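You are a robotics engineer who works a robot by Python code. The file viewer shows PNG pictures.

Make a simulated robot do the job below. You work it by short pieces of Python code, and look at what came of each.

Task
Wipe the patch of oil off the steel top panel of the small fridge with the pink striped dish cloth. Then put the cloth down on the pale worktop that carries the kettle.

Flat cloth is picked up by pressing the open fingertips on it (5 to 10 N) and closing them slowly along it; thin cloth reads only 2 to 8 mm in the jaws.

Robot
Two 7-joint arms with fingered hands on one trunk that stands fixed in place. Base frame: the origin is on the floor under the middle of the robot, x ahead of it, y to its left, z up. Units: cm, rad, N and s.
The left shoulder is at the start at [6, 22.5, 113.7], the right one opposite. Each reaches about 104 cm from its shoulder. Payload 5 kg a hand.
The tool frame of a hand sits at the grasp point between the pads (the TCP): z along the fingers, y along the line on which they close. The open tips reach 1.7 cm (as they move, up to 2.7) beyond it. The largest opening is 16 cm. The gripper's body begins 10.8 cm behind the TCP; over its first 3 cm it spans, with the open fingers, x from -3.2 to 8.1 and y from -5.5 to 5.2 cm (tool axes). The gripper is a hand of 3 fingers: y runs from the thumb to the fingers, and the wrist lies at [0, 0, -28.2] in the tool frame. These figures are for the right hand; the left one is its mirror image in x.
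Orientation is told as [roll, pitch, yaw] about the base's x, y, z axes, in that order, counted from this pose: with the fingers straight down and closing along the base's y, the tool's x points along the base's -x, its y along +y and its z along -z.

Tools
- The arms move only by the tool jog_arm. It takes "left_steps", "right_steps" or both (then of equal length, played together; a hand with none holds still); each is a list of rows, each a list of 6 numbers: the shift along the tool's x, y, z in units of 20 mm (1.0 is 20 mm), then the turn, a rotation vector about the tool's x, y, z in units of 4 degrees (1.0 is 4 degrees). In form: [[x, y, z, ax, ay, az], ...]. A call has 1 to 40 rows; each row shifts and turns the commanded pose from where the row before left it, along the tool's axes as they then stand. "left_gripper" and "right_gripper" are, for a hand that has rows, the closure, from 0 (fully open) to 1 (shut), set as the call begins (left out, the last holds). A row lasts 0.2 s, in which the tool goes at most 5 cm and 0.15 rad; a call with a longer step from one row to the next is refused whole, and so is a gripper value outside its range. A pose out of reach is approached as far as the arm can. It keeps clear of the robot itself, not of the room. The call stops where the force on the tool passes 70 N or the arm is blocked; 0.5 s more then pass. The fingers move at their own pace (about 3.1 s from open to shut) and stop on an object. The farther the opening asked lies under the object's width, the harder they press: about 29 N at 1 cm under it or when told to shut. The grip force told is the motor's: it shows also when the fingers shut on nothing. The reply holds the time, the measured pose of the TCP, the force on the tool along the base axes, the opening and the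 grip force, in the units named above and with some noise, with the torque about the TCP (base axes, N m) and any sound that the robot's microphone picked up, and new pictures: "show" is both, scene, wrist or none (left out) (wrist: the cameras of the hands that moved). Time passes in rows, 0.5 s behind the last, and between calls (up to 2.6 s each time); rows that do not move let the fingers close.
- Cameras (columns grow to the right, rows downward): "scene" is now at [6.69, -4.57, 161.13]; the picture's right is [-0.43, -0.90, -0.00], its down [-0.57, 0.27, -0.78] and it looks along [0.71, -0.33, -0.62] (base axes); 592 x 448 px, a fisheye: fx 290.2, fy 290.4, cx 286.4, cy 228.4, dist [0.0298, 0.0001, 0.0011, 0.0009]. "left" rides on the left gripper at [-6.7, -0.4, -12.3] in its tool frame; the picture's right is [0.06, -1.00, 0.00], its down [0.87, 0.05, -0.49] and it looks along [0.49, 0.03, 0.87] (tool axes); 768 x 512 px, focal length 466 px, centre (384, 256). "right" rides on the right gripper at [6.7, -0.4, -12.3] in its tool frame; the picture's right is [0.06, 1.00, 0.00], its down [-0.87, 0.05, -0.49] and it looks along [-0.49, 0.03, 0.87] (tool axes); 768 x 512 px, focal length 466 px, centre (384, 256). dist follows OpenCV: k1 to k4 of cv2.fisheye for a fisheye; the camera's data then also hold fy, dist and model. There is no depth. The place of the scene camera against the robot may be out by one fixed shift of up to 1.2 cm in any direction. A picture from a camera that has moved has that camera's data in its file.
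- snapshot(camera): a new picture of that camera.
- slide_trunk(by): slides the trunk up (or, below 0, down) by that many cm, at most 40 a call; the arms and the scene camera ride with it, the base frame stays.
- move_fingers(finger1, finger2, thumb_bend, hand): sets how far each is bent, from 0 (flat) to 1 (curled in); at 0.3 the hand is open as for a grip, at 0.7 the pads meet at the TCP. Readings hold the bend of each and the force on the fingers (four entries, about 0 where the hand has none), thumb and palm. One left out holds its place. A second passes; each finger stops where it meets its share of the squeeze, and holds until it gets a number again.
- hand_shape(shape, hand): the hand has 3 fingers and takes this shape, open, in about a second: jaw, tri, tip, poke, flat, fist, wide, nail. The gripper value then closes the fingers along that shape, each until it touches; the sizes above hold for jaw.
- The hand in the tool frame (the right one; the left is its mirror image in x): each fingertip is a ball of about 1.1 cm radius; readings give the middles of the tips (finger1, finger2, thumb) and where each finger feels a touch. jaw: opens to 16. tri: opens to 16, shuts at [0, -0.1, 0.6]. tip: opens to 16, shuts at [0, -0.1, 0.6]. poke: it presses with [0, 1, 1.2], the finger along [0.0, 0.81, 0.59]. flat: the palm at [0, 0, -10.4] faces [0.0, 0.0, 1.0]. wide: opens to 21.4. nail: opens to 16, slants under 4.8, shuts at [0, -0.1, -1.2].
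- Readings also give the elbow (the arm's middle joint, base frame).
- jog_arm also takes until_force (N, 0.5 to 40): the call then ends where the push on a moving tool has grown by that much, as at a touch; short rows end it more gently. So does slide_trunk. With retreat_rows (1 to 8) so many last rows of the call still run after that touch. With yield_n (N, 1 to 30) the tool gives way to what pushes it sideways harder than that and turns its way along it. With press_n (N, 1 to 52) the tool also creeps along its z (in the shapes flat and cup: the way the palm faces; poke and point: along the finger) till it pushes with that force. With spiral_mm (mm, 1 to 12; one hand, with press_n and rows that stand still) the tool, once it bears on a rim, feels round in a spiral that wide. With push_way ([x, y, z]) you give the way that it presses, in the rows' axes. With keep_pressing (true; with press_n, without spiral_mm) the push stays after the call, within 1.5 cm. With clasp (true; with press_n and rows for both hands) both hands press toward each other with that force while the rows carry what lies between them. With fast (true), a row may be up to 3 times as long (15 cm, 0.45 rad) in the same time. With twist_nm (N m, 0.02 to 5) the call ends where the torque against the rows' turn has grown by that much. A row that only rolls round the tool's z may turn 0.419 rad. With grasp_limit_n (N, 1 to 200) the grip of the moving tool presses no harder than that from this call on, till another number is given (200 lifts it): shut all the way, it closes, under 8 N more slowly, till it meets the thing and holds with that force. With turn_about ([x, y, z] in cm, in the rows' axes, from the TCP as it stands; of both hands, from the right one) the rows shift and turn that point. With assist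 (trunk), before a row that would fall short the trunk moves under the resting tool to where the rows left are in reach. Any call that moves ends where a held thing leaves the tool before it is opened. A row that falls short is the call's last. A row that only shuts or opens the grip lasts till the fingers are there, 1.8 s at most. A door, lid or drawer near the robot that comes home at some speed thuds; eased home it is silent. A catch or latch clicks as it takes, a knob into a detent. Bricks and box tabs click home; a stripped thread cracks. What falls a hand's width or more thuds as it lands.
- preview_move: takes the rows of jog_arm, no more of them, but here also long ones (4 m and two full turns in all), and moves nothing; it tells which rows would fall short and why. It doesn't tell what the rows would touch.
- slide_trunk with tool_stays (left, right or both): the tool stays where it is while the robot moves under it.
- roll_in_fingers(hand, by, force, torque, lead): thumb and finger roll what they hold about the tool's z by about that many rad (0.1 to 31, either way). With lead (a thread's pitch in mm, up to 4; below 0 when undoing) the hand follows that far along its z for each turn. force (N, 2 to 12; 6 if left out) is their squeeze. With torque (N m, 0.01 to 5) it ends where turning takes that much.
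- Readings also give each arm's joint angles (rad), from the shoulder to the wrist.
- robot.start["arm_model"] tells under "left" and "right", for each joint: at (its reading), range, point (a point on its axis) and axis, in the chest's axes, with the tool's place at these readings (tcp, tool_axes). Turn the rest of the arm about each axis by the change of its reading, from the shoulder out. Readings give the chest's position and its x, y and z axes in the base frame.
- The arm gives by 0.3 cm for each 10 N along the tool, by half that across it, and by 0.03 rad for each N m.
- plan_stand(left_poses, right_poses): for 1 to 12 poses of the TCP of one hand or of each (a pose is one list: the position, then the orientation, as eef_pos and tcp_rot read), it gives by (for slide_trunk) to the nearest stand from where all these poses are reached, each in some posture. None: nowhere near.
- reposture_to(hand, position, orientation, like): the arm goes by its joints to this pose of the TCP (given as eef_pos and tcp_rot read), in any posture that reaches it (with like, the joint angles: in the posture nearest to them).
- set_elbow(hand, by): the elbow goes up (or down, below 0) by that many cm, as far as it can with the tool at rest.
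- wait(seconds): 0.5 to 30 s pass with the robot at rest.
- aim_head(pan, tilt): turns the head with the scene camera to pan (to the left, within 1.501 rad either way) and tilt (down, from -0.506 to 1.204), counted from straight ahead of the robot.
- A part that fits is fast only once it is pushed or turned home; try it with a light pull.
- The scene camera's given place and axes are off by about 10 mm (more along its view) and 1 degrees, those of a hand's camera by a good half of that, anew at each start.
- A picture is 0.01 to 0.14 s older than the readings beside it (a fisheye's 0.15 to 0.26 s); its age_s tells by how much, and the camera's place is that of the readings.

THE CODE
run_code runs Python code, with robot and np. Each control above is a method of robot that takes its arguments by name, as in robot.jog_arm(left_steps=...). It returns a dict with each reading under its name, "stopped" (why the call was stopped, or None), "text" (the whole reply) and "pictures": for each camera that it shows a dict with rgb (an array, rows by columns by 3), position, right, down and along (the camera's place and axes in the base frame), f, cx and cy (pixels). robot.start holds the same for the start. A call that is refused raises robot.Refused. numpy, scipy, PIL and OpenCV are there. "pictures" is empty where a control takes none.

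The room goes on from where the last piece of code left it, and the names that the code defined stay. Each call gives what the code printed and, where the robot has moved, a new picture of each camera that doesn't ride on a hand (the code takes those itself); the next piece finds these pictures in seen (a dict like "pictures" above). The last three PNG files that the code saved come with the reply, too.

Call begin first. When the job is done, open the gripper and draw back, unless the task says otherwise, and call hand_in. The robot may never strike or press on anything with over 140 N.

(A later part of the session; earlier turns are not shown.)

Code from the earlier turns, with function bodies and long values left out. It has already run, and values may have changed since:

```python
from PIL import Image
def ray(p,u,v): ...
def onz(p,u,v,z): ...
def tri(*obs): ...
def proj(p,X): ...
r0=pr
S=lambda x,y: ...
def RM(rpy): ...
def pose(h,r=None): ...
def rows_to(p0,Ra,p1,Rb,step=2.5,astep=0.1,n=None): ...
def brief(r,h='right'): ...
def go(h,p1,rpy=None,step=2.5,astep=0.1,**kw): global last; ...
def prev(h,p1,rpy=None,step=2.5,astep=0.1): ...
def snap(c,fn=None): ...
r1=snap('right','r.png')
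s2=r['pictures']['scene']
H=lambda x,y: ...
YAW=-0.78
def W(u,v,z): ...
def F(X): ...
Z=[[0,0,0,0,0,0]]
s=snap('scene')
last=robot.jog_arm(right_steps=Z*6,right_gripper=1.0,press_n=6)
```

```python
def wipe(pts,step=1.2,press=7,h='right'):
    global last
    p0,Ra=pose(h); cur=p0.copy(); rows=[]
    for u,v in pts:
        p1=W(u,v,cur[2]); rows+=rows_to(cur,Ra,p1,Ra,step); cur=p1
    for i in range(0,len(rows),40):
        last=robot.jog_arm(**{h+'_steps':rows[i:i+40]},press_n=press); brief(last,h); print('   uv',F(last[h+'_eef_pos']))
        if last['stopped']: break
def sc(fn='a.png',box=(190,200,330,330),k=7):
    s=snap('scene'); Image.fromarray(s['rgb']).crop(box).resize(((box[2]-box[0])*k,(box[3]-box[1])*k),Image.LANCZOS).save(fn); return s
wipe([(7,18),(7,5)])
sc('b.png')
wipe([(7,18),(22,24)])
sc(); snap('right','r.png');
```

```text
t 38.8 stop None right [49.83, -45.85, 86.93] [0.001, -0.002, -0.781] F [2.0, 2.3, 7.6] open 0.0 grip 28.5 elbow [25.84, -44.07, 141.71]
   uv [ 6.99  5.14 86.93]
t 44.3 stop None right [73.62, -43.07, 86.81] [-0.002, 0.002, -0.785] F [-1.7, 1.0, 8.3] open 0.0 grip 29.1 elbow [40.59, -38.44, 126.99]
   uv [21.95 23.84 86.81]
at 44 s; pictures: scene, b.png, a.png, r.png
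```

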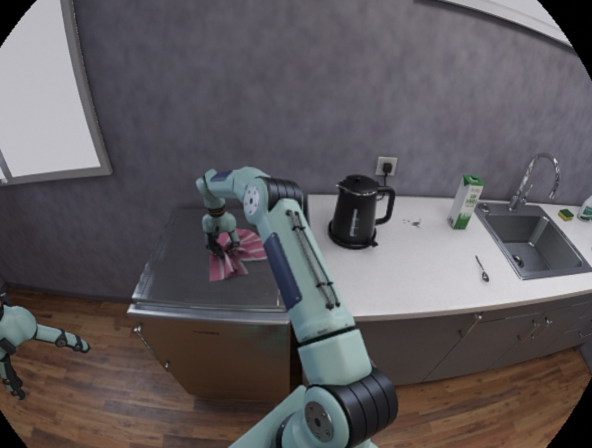

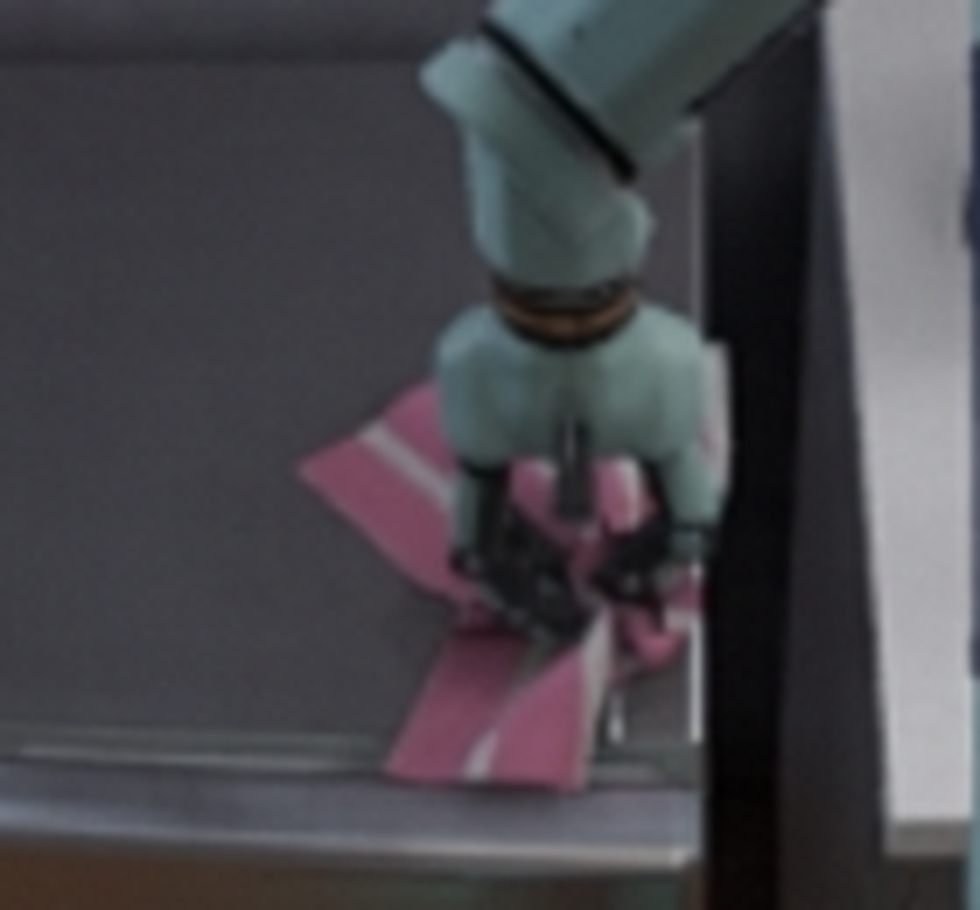

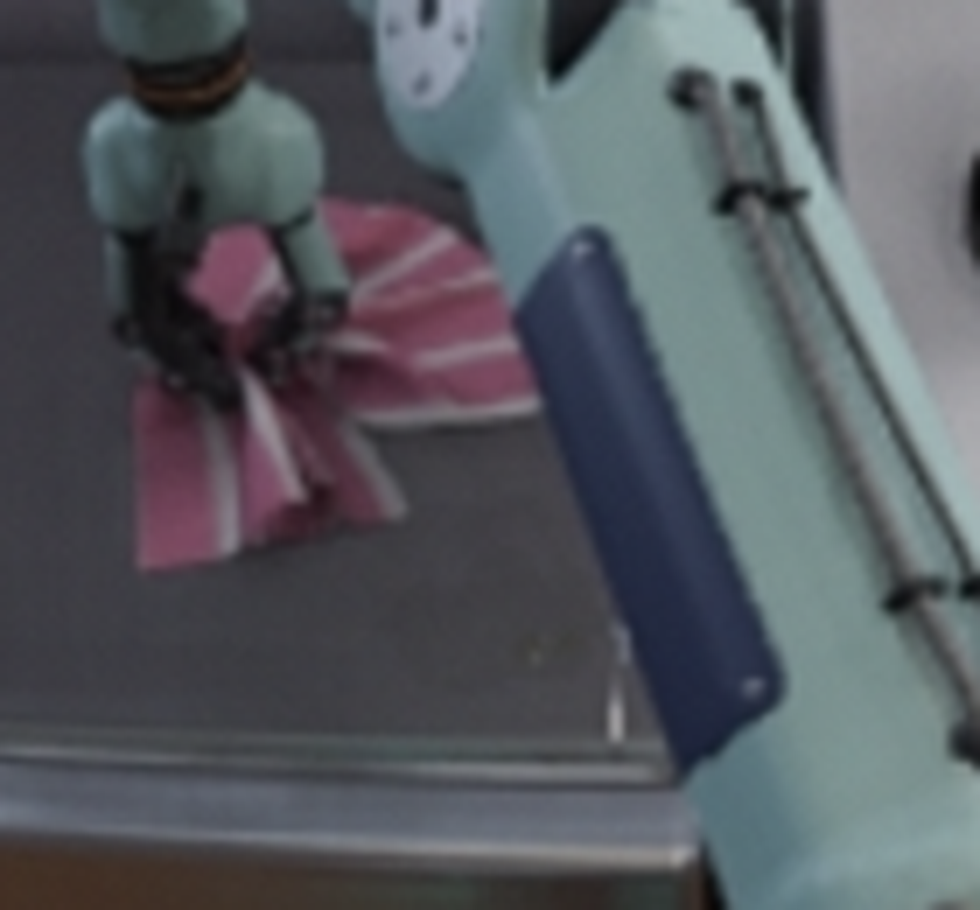

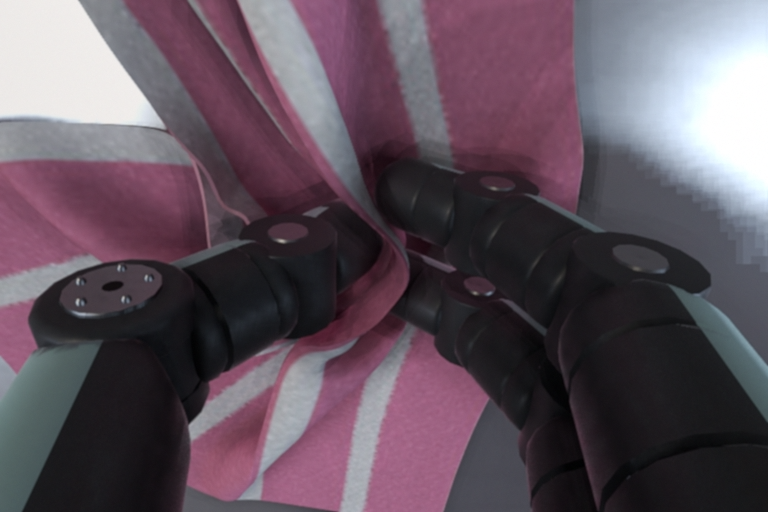

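```python
wipe([(10.5,18),(10.5,3.8),(8.5,3.8),(8.5,17),(6.5,17),(6.5,3.8),(4.8,3.8),(4.8,17),(3.2,17),(3.2,4),(5.5,4),(5.5,17),(7.5,17),(7.5,3.8),(9.5,3.8),(9.5,18),(18,30)],press=8)
sc(); snap('right','r.png');
```

```text
t 52.7 stop None right [56.25, -38.87, 86.86] [0.0, -0.003, -0.782] F [1.5, 0.8, 7.0] open 0.0 grip 29.2 elbow [30.81, -40.84, 139.88]
   uv [ 6.65 14.62 86.86]
t 61.2 stop None right [50.4, -43.33, 86.85] [-0.007, 0.0, -0.782] F [-1.2, -1.5, 8.3] open 0.0 grip 29.9 elbow [27.07, -42.25, 141.35]
   uv [ 5.63  7.34 86.85]
t 69.7 stop None right [66.27, -37.58, 86.9] [-0.007, 0.001, -0.785] F [-2.1, -0.2, 6.3] open 0.0 grip 28.7 elbow [36.64, -38.2, 134.61]
   uv [12.87 22.58 86.9 ]
t 71.7 stop None right [75.1, -35.92, 86.96] [-0.007, 0.0, -0.785] F [-2.8, -0.8, 8.7] open 0.0 grip 29.0 elbow [41.93, -34.69, 127.51]
   uv [17.98 29.97 86.96]
at 72 s; pictures: scene, a.png, r.png
```

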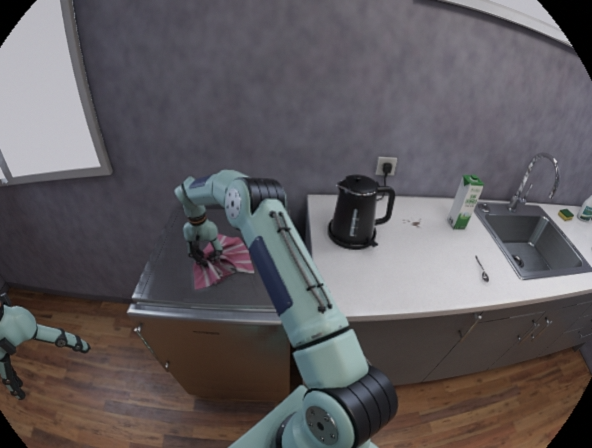

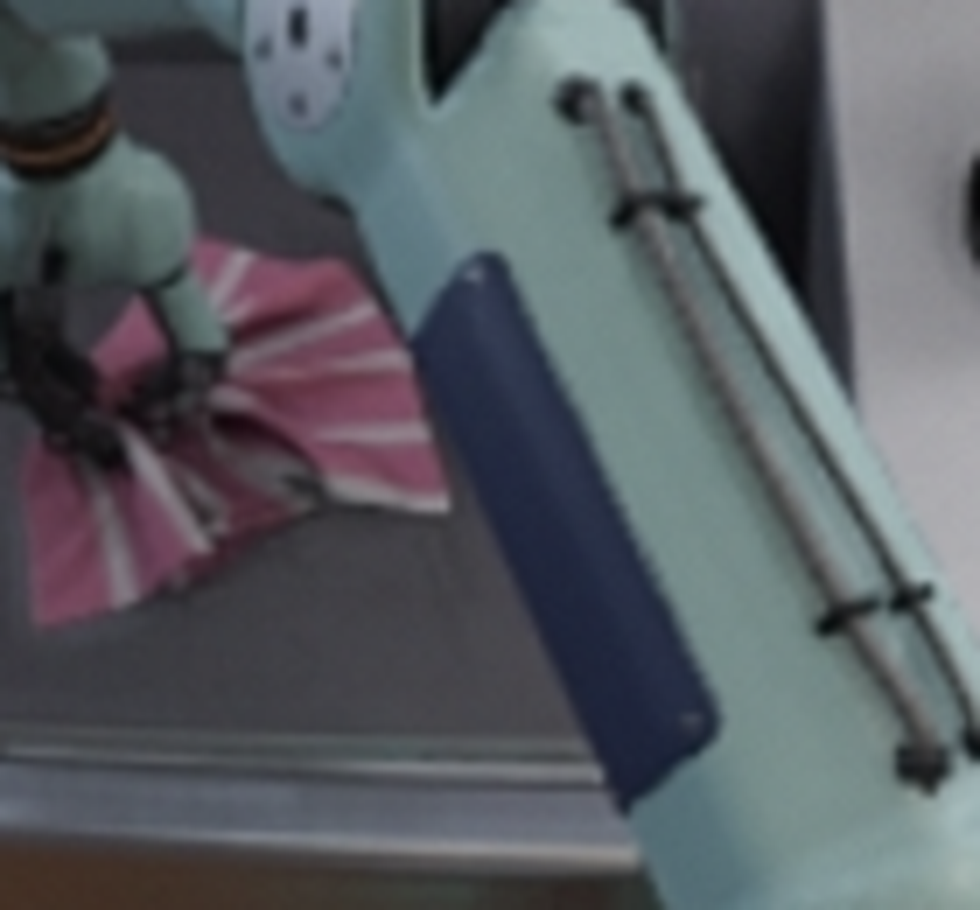

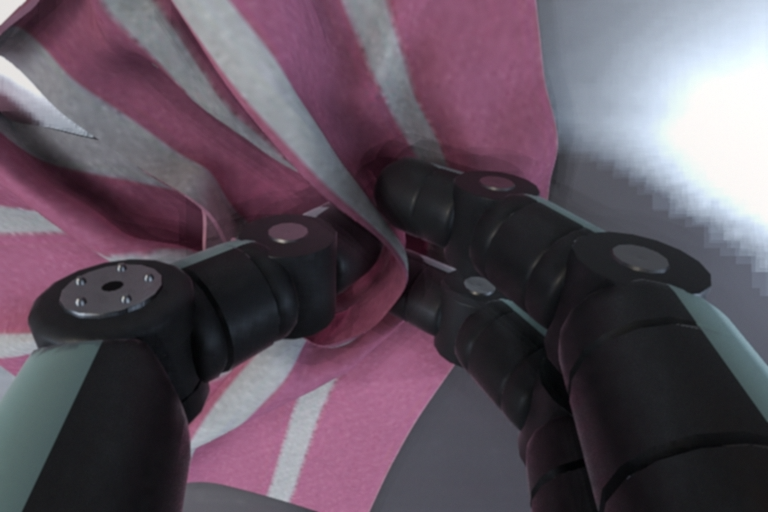

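```python
go('right',W(17,30,94),step=0.8)
sc('b.png',box=(150,170,330,330),k=5)
prev('right',W(6,26,114),[0,0,YAW])
snap('right','r.png');
```

```text
t 73.9 stop None right [74.35, -35.18, 93.49] [0.0, -0.002, -0.782] F [-0.3, -0.6, -0.1] open 0.0 grip 29.3 elbow [40.17, -34.28, 131.65]
every row is in reach
right fingertips at the last pose, as now bent (base frame): [[63.5, -28.8, 113.4], [65.7, -30.9, 113.4], [63.3, -31.1, 113.5]]
at 75 s; pictures: scene, b.png, r.png
```

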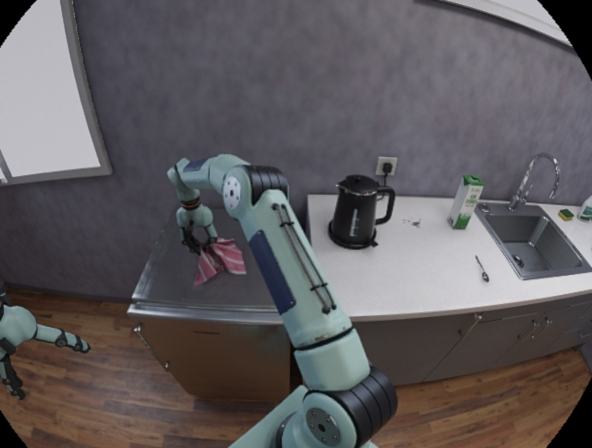

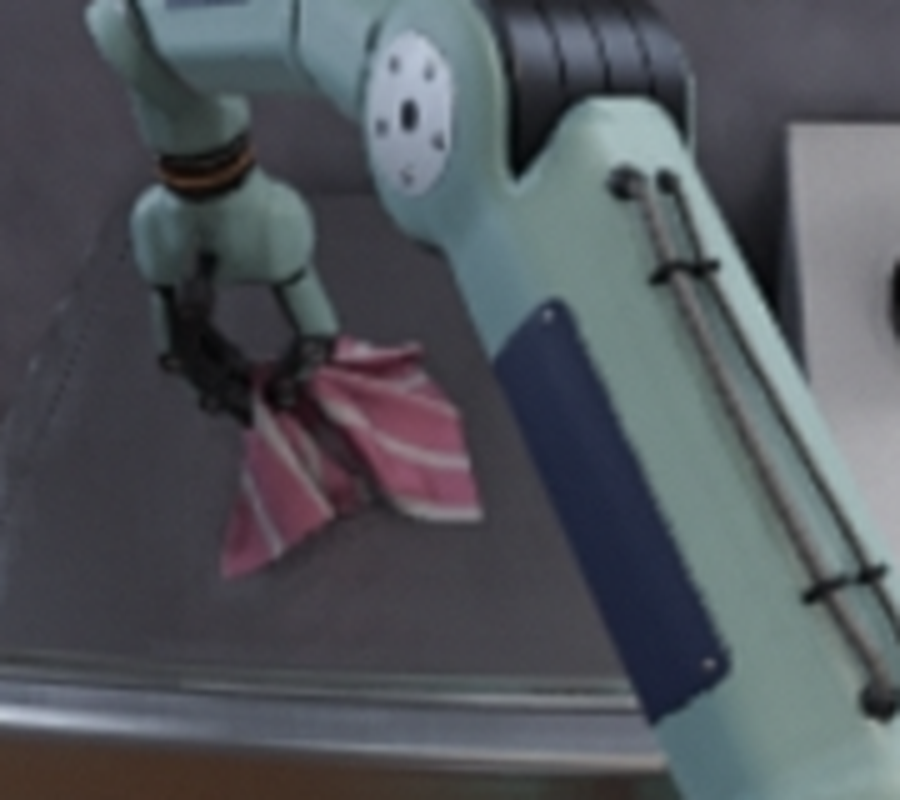

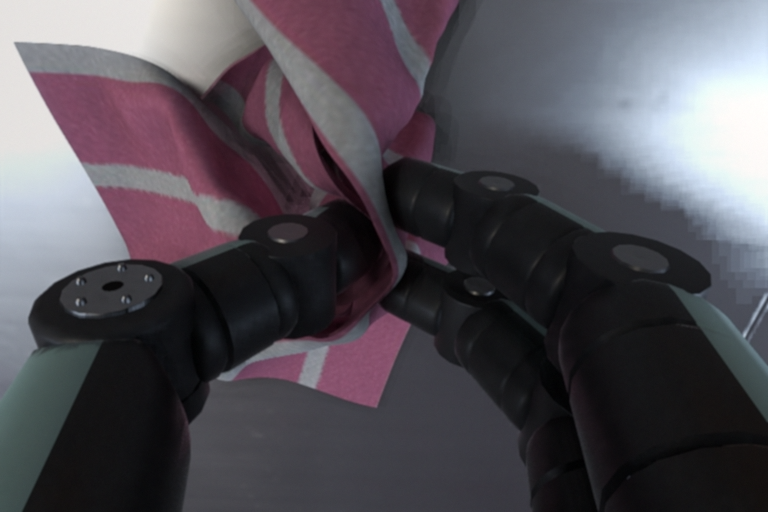

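```python
go('right',W(9,27,114),[0,0,YAW],step=1.2)
last=robot.wait(seconds=1)
sc('b.png',box=(150,130,330,330),k=5)
r5=snap('right','r.png')
print(proj(r5,[W(3,5,85),W(10,5,85),W(10,14,85),W(3,14,85)]))
```

```text
t 78.8 stop None right [66.95, -31.93, 113.95] [-0.006, 0.002, -0.775] F [0.5, 0.3, 0.2] open 0.0 grip 28.7 elbow [31.3, -32.79, 143.07]
[[105.78 -24.5 ]
 [124.32  73.  ]
 [232.82  80.94]
 [224.73 -15.09]]
at 80 s; pictures: scene, b.png, r.png
```

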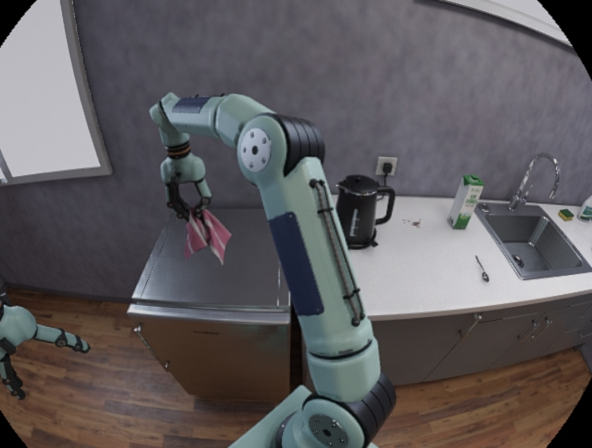

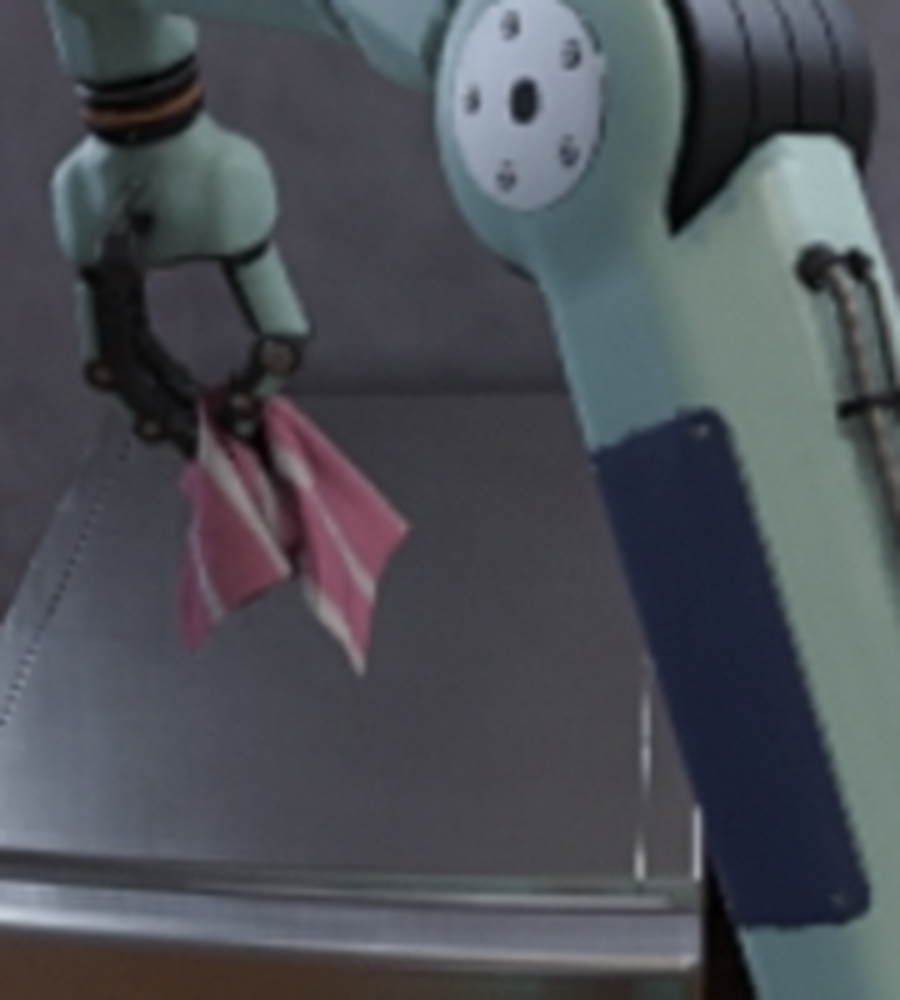

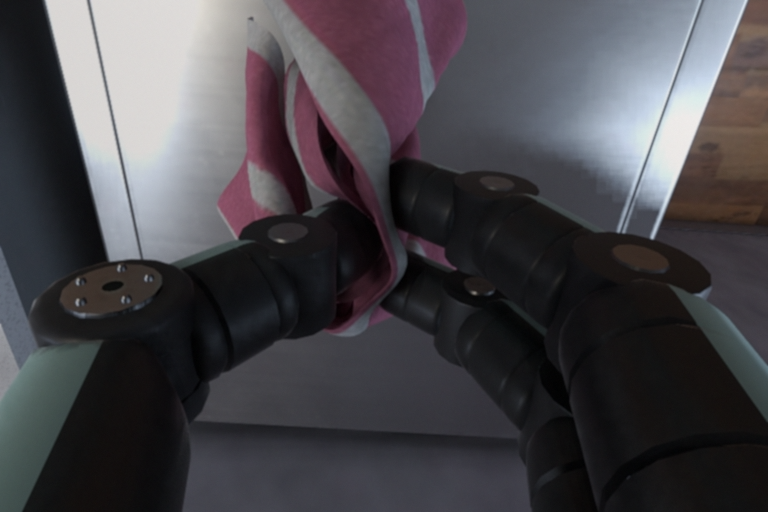

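```python
for z in (88,90,92):
    print(z,'corner r0',F(onz(r0,231,181,z)),'s2',F(onz(s2,*H(633,637),z)),'edge r1',F(onz(r1,168,0,z)),F(onz(r1,214,510,z)),'kettle base',F(onz(s2,*H(703,497),z)),F(onz(s2,*H(657,460),z)),'spoon',F(onz(s2,*H(968,553),z)),'front',F(onz(s2,*H(950,622),z)))
go('right',W(0,-3,119),[0,0,YAW],step=1.5)
last=robot.wait(seconds=1)
r6=snap('right','r.png')
print(proj(r6,[W(3,5,85),W(10,5,85),W(10,14,85),W(3,14,85)]))
sc('b.png',box=(130,200,330,330),k=6);
```

```text
88 corner r0 [-7.63 -8.1  88.  ] s2 [-6.13 -6.44 88.  ] edge r1 [-5.58 -9.05 88.  ] [58.5  -9.38 88.  ] kettle base [ 23.74 -20.6   88.  ] [ 33.99 -12.87  88.  ] spoon [  8.77 -71.03  88.  ] front [ -6.01 -59.91  88.  ]
90 corner r0 [-8.64 -8.2  90.  ] s2 [-7.39 -6.24 90.  ] edge r1 [-5.69 -8.24 90.  ] [55.21 -8.55 90.  ] kettle base [ 21.66 -20.01  90.  ] [ 31.62 -12.49  90.  ] spoon [  7.1  -69.05  90.  ] front [ -7.28 -58.24  90.  ]
92 corner r0 [-9.64 -8.29 92.  ] s2 [-8.66 -6.04 92.  ] edge r1 [-5.8  -7.43 92.  ] [51.93 -7.72 92.  ] kettle base [ 19.57 -19.42  92.  ] [ 29.25 -12.12  92.  ] spoon [  5.42 -67.08  92.  ] front [ -8.55 -56.57  92.  ]
t 85.4 stop None right [38.91, -46.66, 118.92] [-0.003, 0.001, -0.78] F [0.0, -0.5, -0.3] open 0.0 grip 28.8 elbow [5.33, -36.53, 151.32]
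[[467.25 112.55]
 [457.22 180.95]
 [542.38 186.  ]
 [558.78 118.39]]
at 87 s; pictures: scene, r.png, b.png
```

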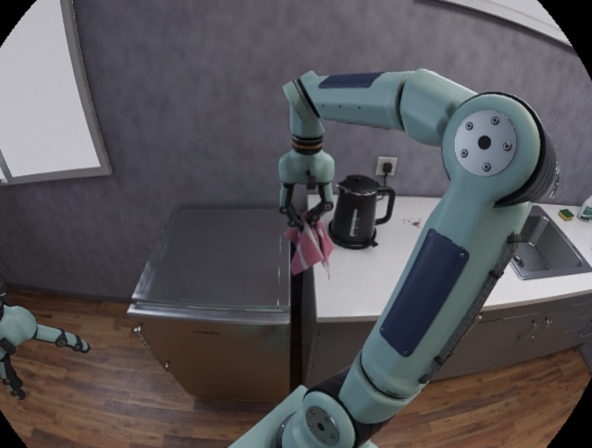

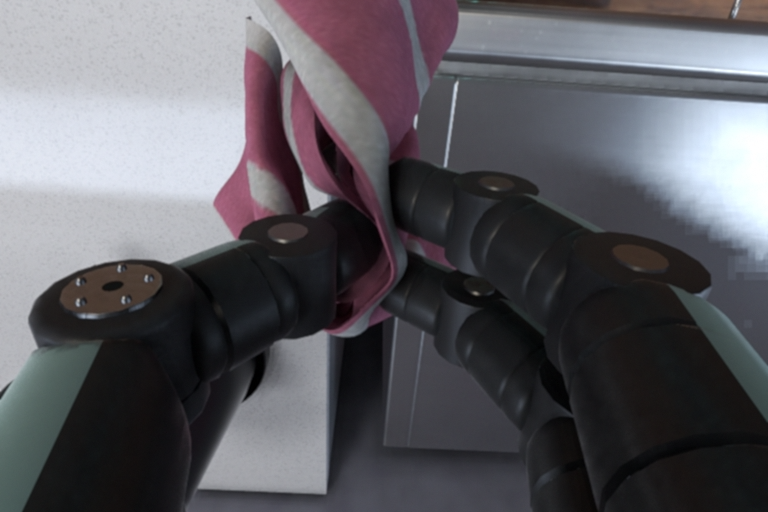

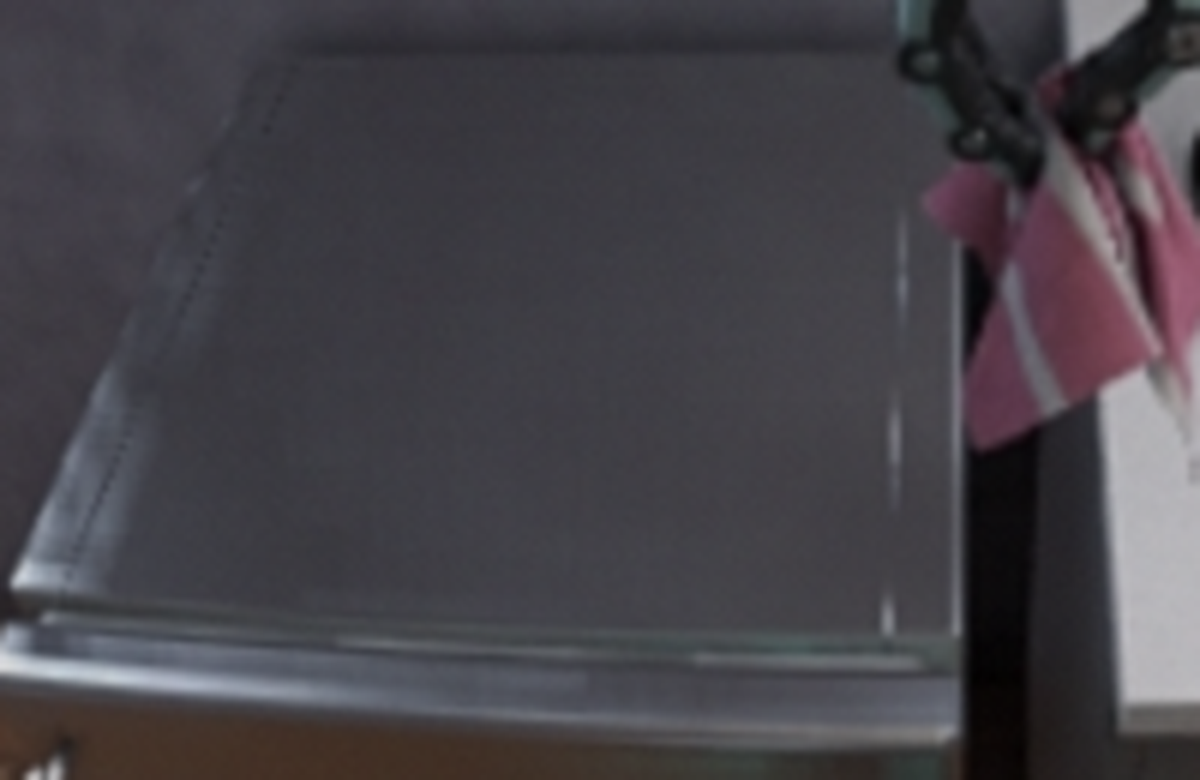

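```python
a=r6['rgb'][70:180,420:620].astype(float); m=np.median(a,axis=(0,1))
Image.fromarray(np.clip((a-m)*4+128,0,255).astype('uint8')).resize((1000,550),Image.LANCZOS).save('a.png')
prev('right',W(10,-44,119),[0,0,YAW])
go('right',W(4,-25,119),[0,0,YAW],step=1.5)
go('right',W(11,-45,119),[0,0,YAW],step=1.5)
last=robot.aim_head(pan=-1.2,tilt=0.75)
r7=snap('right','r.png')
s3=snap('scene'); Image.fromarray(s3['rgb']).resize((1184,896),Image.LANCZOS).save('b.png')
```

```text
every row is in reach
right fingertips at the last pose, as now bent (base frame): [[17.0, -81.2, 118.3], [19.1, -83.3, 118.3], [16.8, -83.6, 118.4]]
t 91.3 stop None right [26.53, -64.98, 118.92] [0.003, 0.002, -0.78] F [-0.1, 0.0, -0.4] open 0.0 grip 29.0 elbow [4.35, -37.43, 150.97]
t 94.8 stop None right [17.48, -84.48, 119.21] [0.003, 0.002, -0.78] F [0.0, -0.2, -0.4] open 0.0 grip 29.4 elbow [14.62, -49.55, 142.22]
at 97 s; pictures: scene, a.png, r.png, b.png
```

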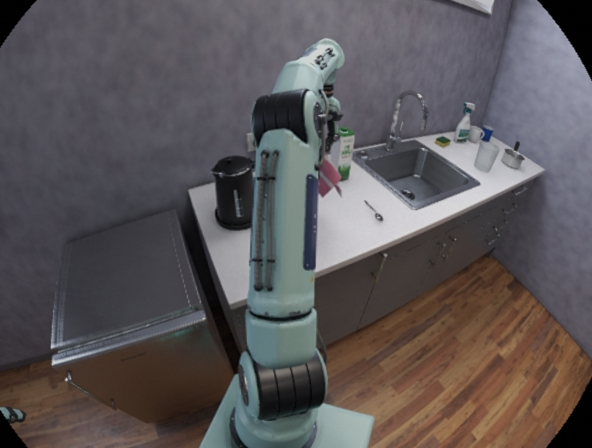

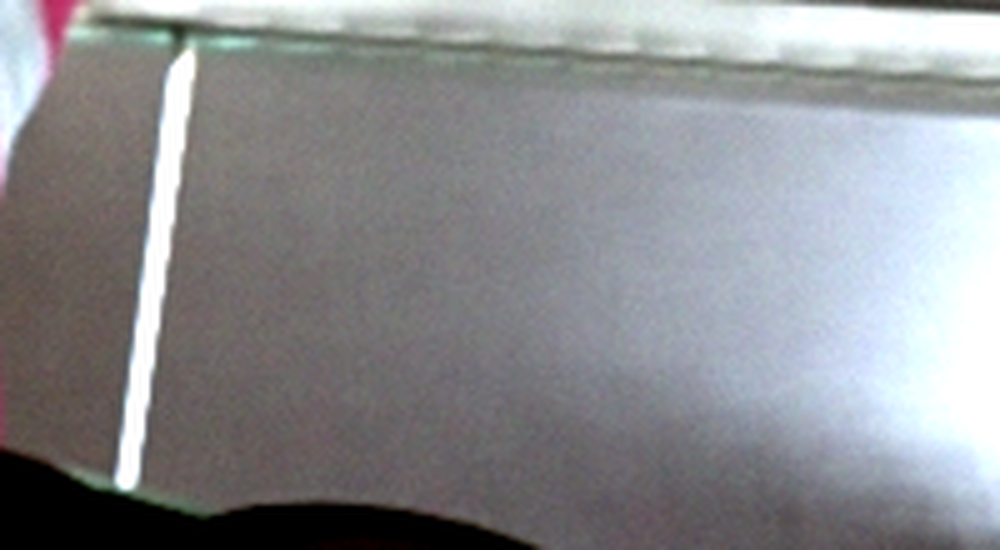

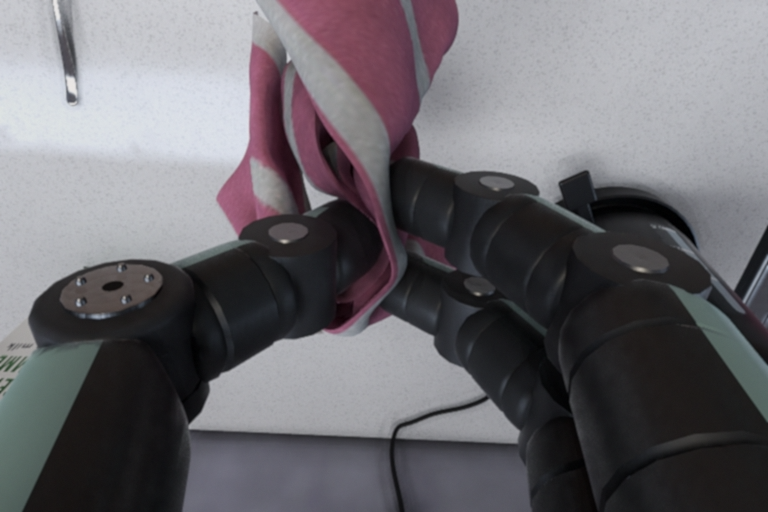

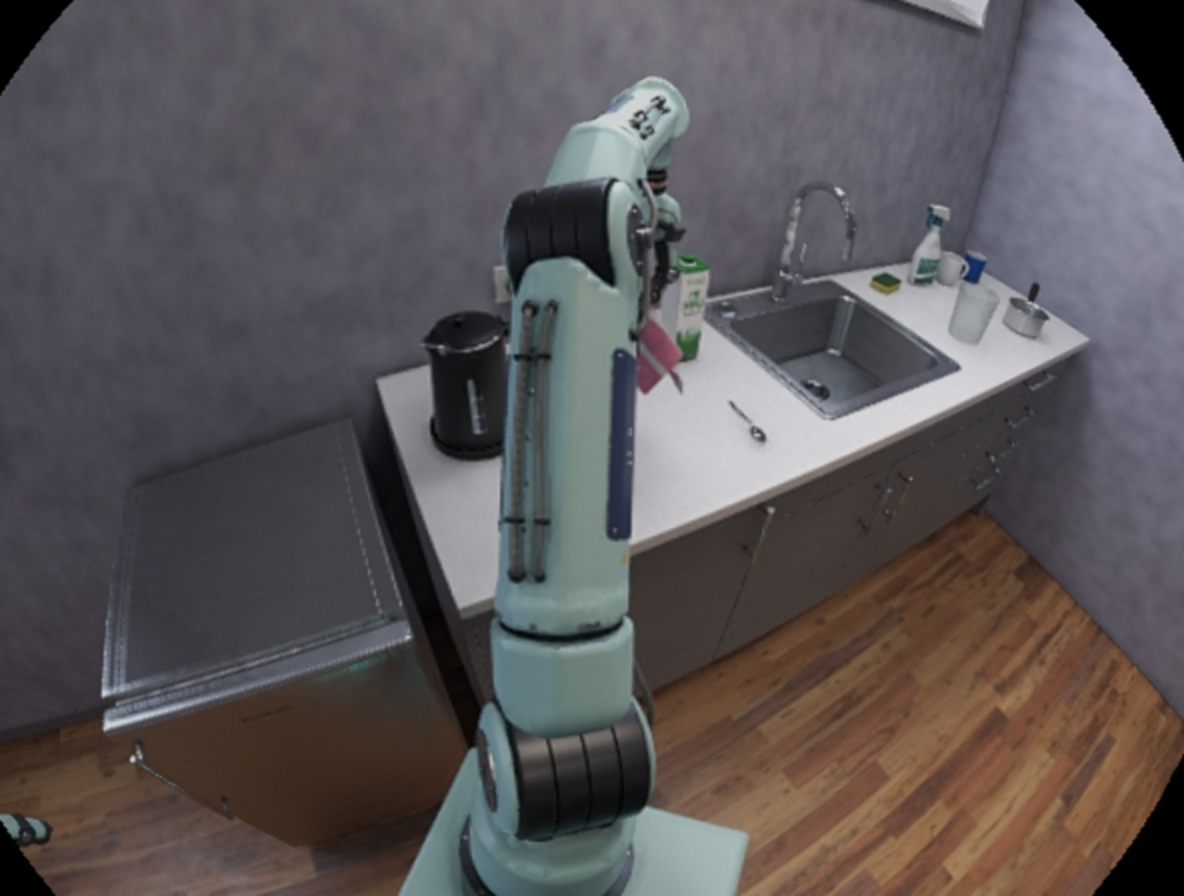

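```python
print('switch',F(onz(r7,577,175,92)),'spoon end',F(onz(r7,73,103,90)), 'tri',tri((r7,73,103),(s3,*H(731,402))))
go('right',W(12,-46,106),[0,0,YAW],step=1.0,until_force=5)
r8=snap('right','a.png')
go('right',W(12,-46,97),[0,0,YAW],step=0.6,until_force=4)
r9=snap('right','r.png')
```

```text
switch [ 17.44 -27.55  92.  ] spoon end [ 14.38 -71.77  90.  ] tri (array([   2.98, -102.93,   93.5 ]), [1.08, 1.08])
t 104.0 stop None right [17.59, -85.72, 105.73] [-0.001, -0.005, -0.78] F [-0.3, -0.8, -1.3] open 0.0 grip 29.4 elbow [15.75, -50.66, 140.66]
t 108.5 stop None right [17.35, -85.9, 96.98] [0.002, 0.003, -0.78] F [-0.4, 0.2, -0.3] open 0.0 grip 28.8 elbow [16.75, -52.63, 138.02]
at 108 s; pictures: scene, a.png, r.png
```

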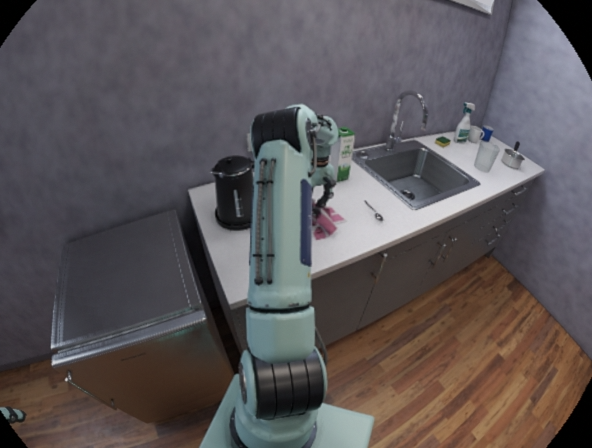

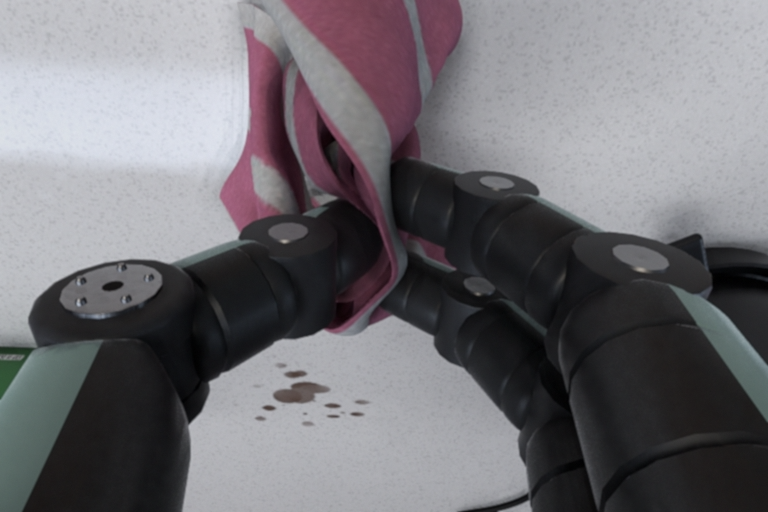

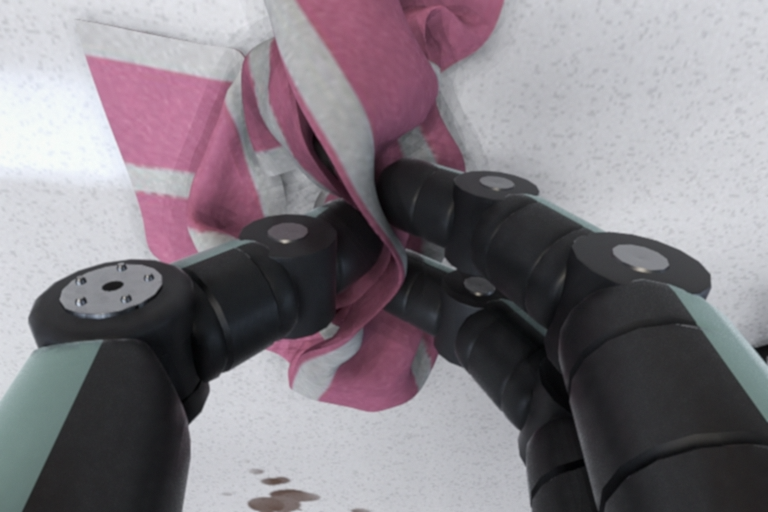

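```python
x=tri((r8,295,374),(r9,275,481)); print(x,F(x[0]))
go('right',W(12,-46,93.3),[0,0,YAW],step=0.4,until_force=3)
last=robot.jog_arm(right_steps=Z*10,right_gripper=0.45); brief(last)
snap('right','a.png')
go('right',W(12,-46,106),[0,0,YAW],step=1.0)
r10=snap('right','r.png')
```

```text
(array([  27.32, -103.53,   91.55]), [0.16, 0.16]) [ 31.53 -51.69  91.55]
t 110.9 stop None right [17.5, -85.49, 93.36] [0.001, -0.005, -0.78] F [0.2, -0.6, 0.7] open 0.0 grip 28.7 elbow [17.3, -53.39, 136.86]
t 113.8 stop None right [17.48, -85.49, 93.39] [0.0, -0.005, -0.78] F [0.0, 0.0, 0.1] open 8.81 grip 0.0 elbow [17.34, -53.69, 136.94]
t 116.8 stop None right [17.39, -85.96, 105.91] [0.003, 0.002, -0.781] F [-0.7, 0.4, 0.1] open 8.8 grip 0.0 elbow [15.5, -51.17, 140.48]
at 117 s; pictures: scene, a.png, r.png
```

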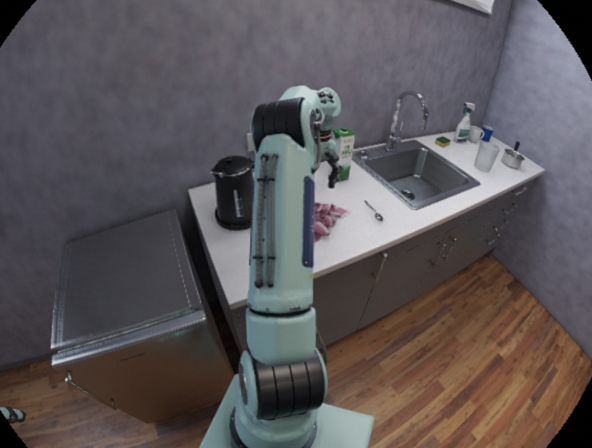

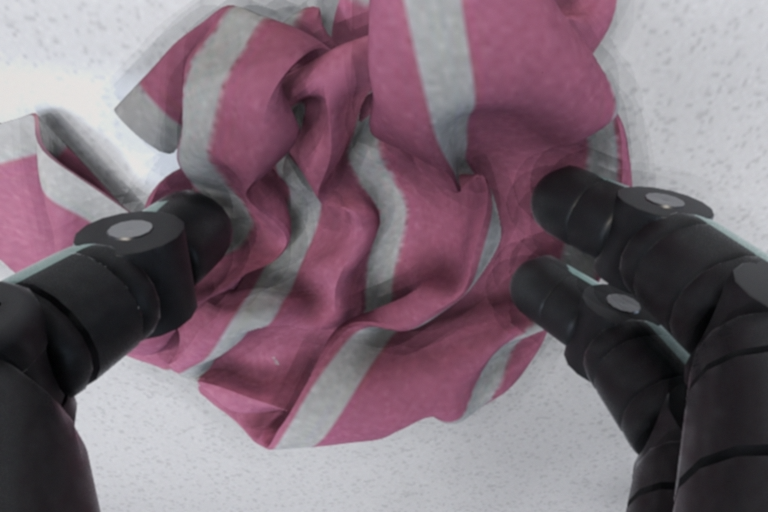

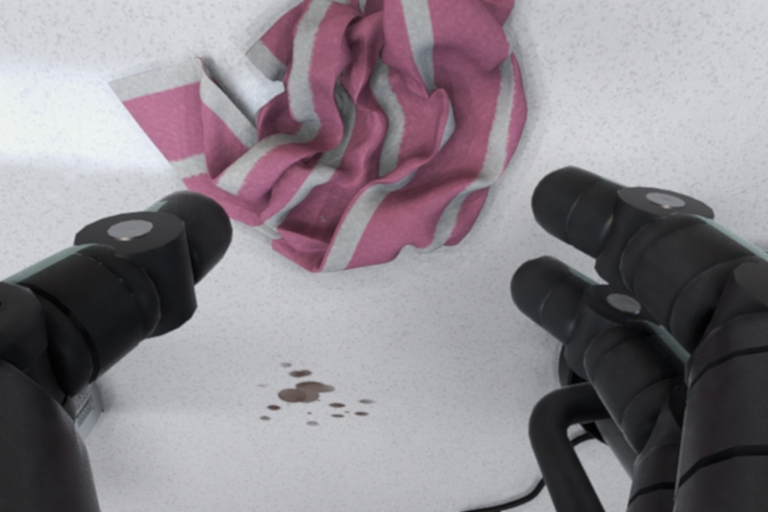

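```python
go('right',W(-2,-42,120),[0,0,YAW],step=1.5,right_gripper=0)
r11=snap('right','b.png')
go('right',[46,-38,118],[0,0,-0.72],step=2)
last=robot.aim_head(pan=-0.75,tilt=0.7)
r12=snap('right','r.png')
go('right',W(-4,16,112),[0,0,YAW],step=2)
r13=snap('right','a.png')
```

```text
t 120.3 stop None right [10.21, -72.75, 120.11] [0.0, -0.002, -0.781] F [0.1, 0.1, -1.3] open 15.99 grip 0.2 elbow [4.44, -37.72, 150.82]
t 125.8 stop None right [45.91, -38.48, 117.83] [-0.006, 0.0, -0.722] F [-0.9, -0.4, 0.4] open 15.99 grip 0.1 elbow [10.87, -36.74, 150.99]
t 128.7 stop None right [49.45, -29.97, 111.85] [-0.002, 0.003, -0.774] F [-0.2, 0.3, 1.1] open 15.99 grip 0.0 elbow [16.21, -36.89, 149.93]
at 129 s; pictures: scene, b.png, r.png, a.png
```

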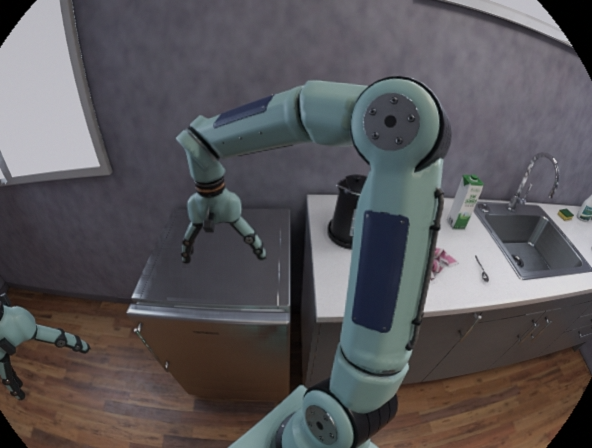

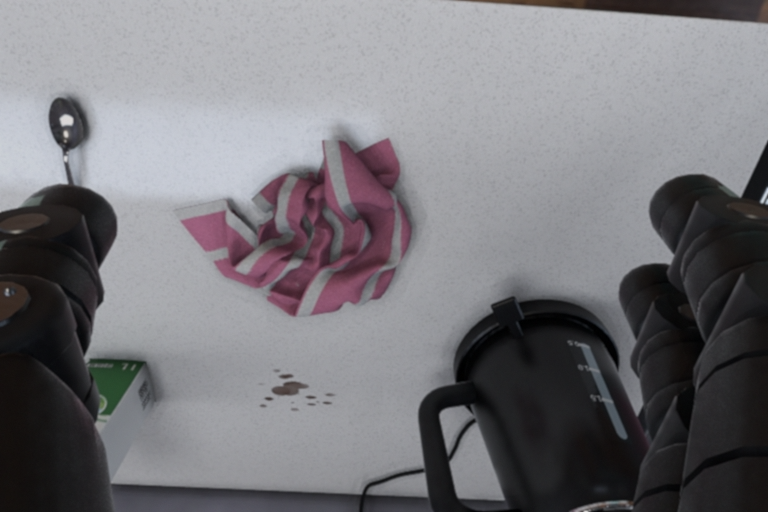

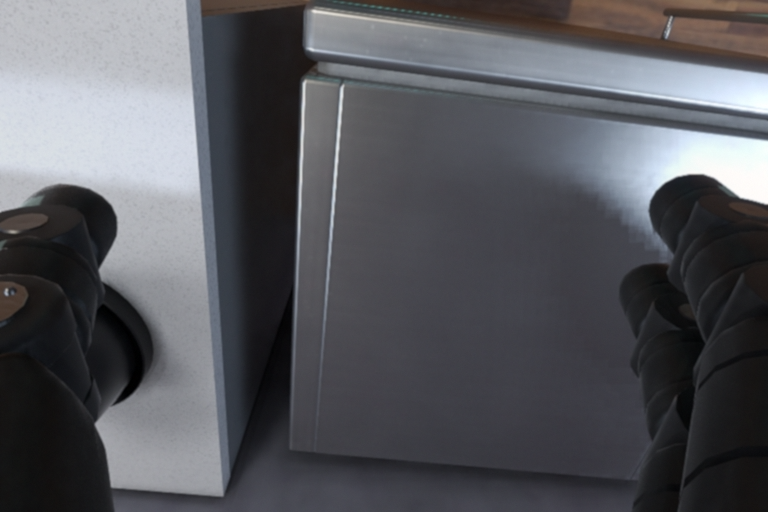

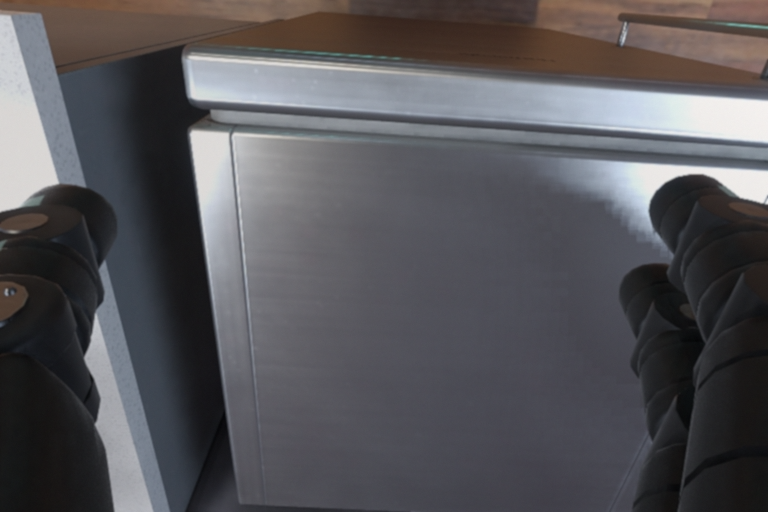

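Request:
hand_in()

```text
Handed in.
```

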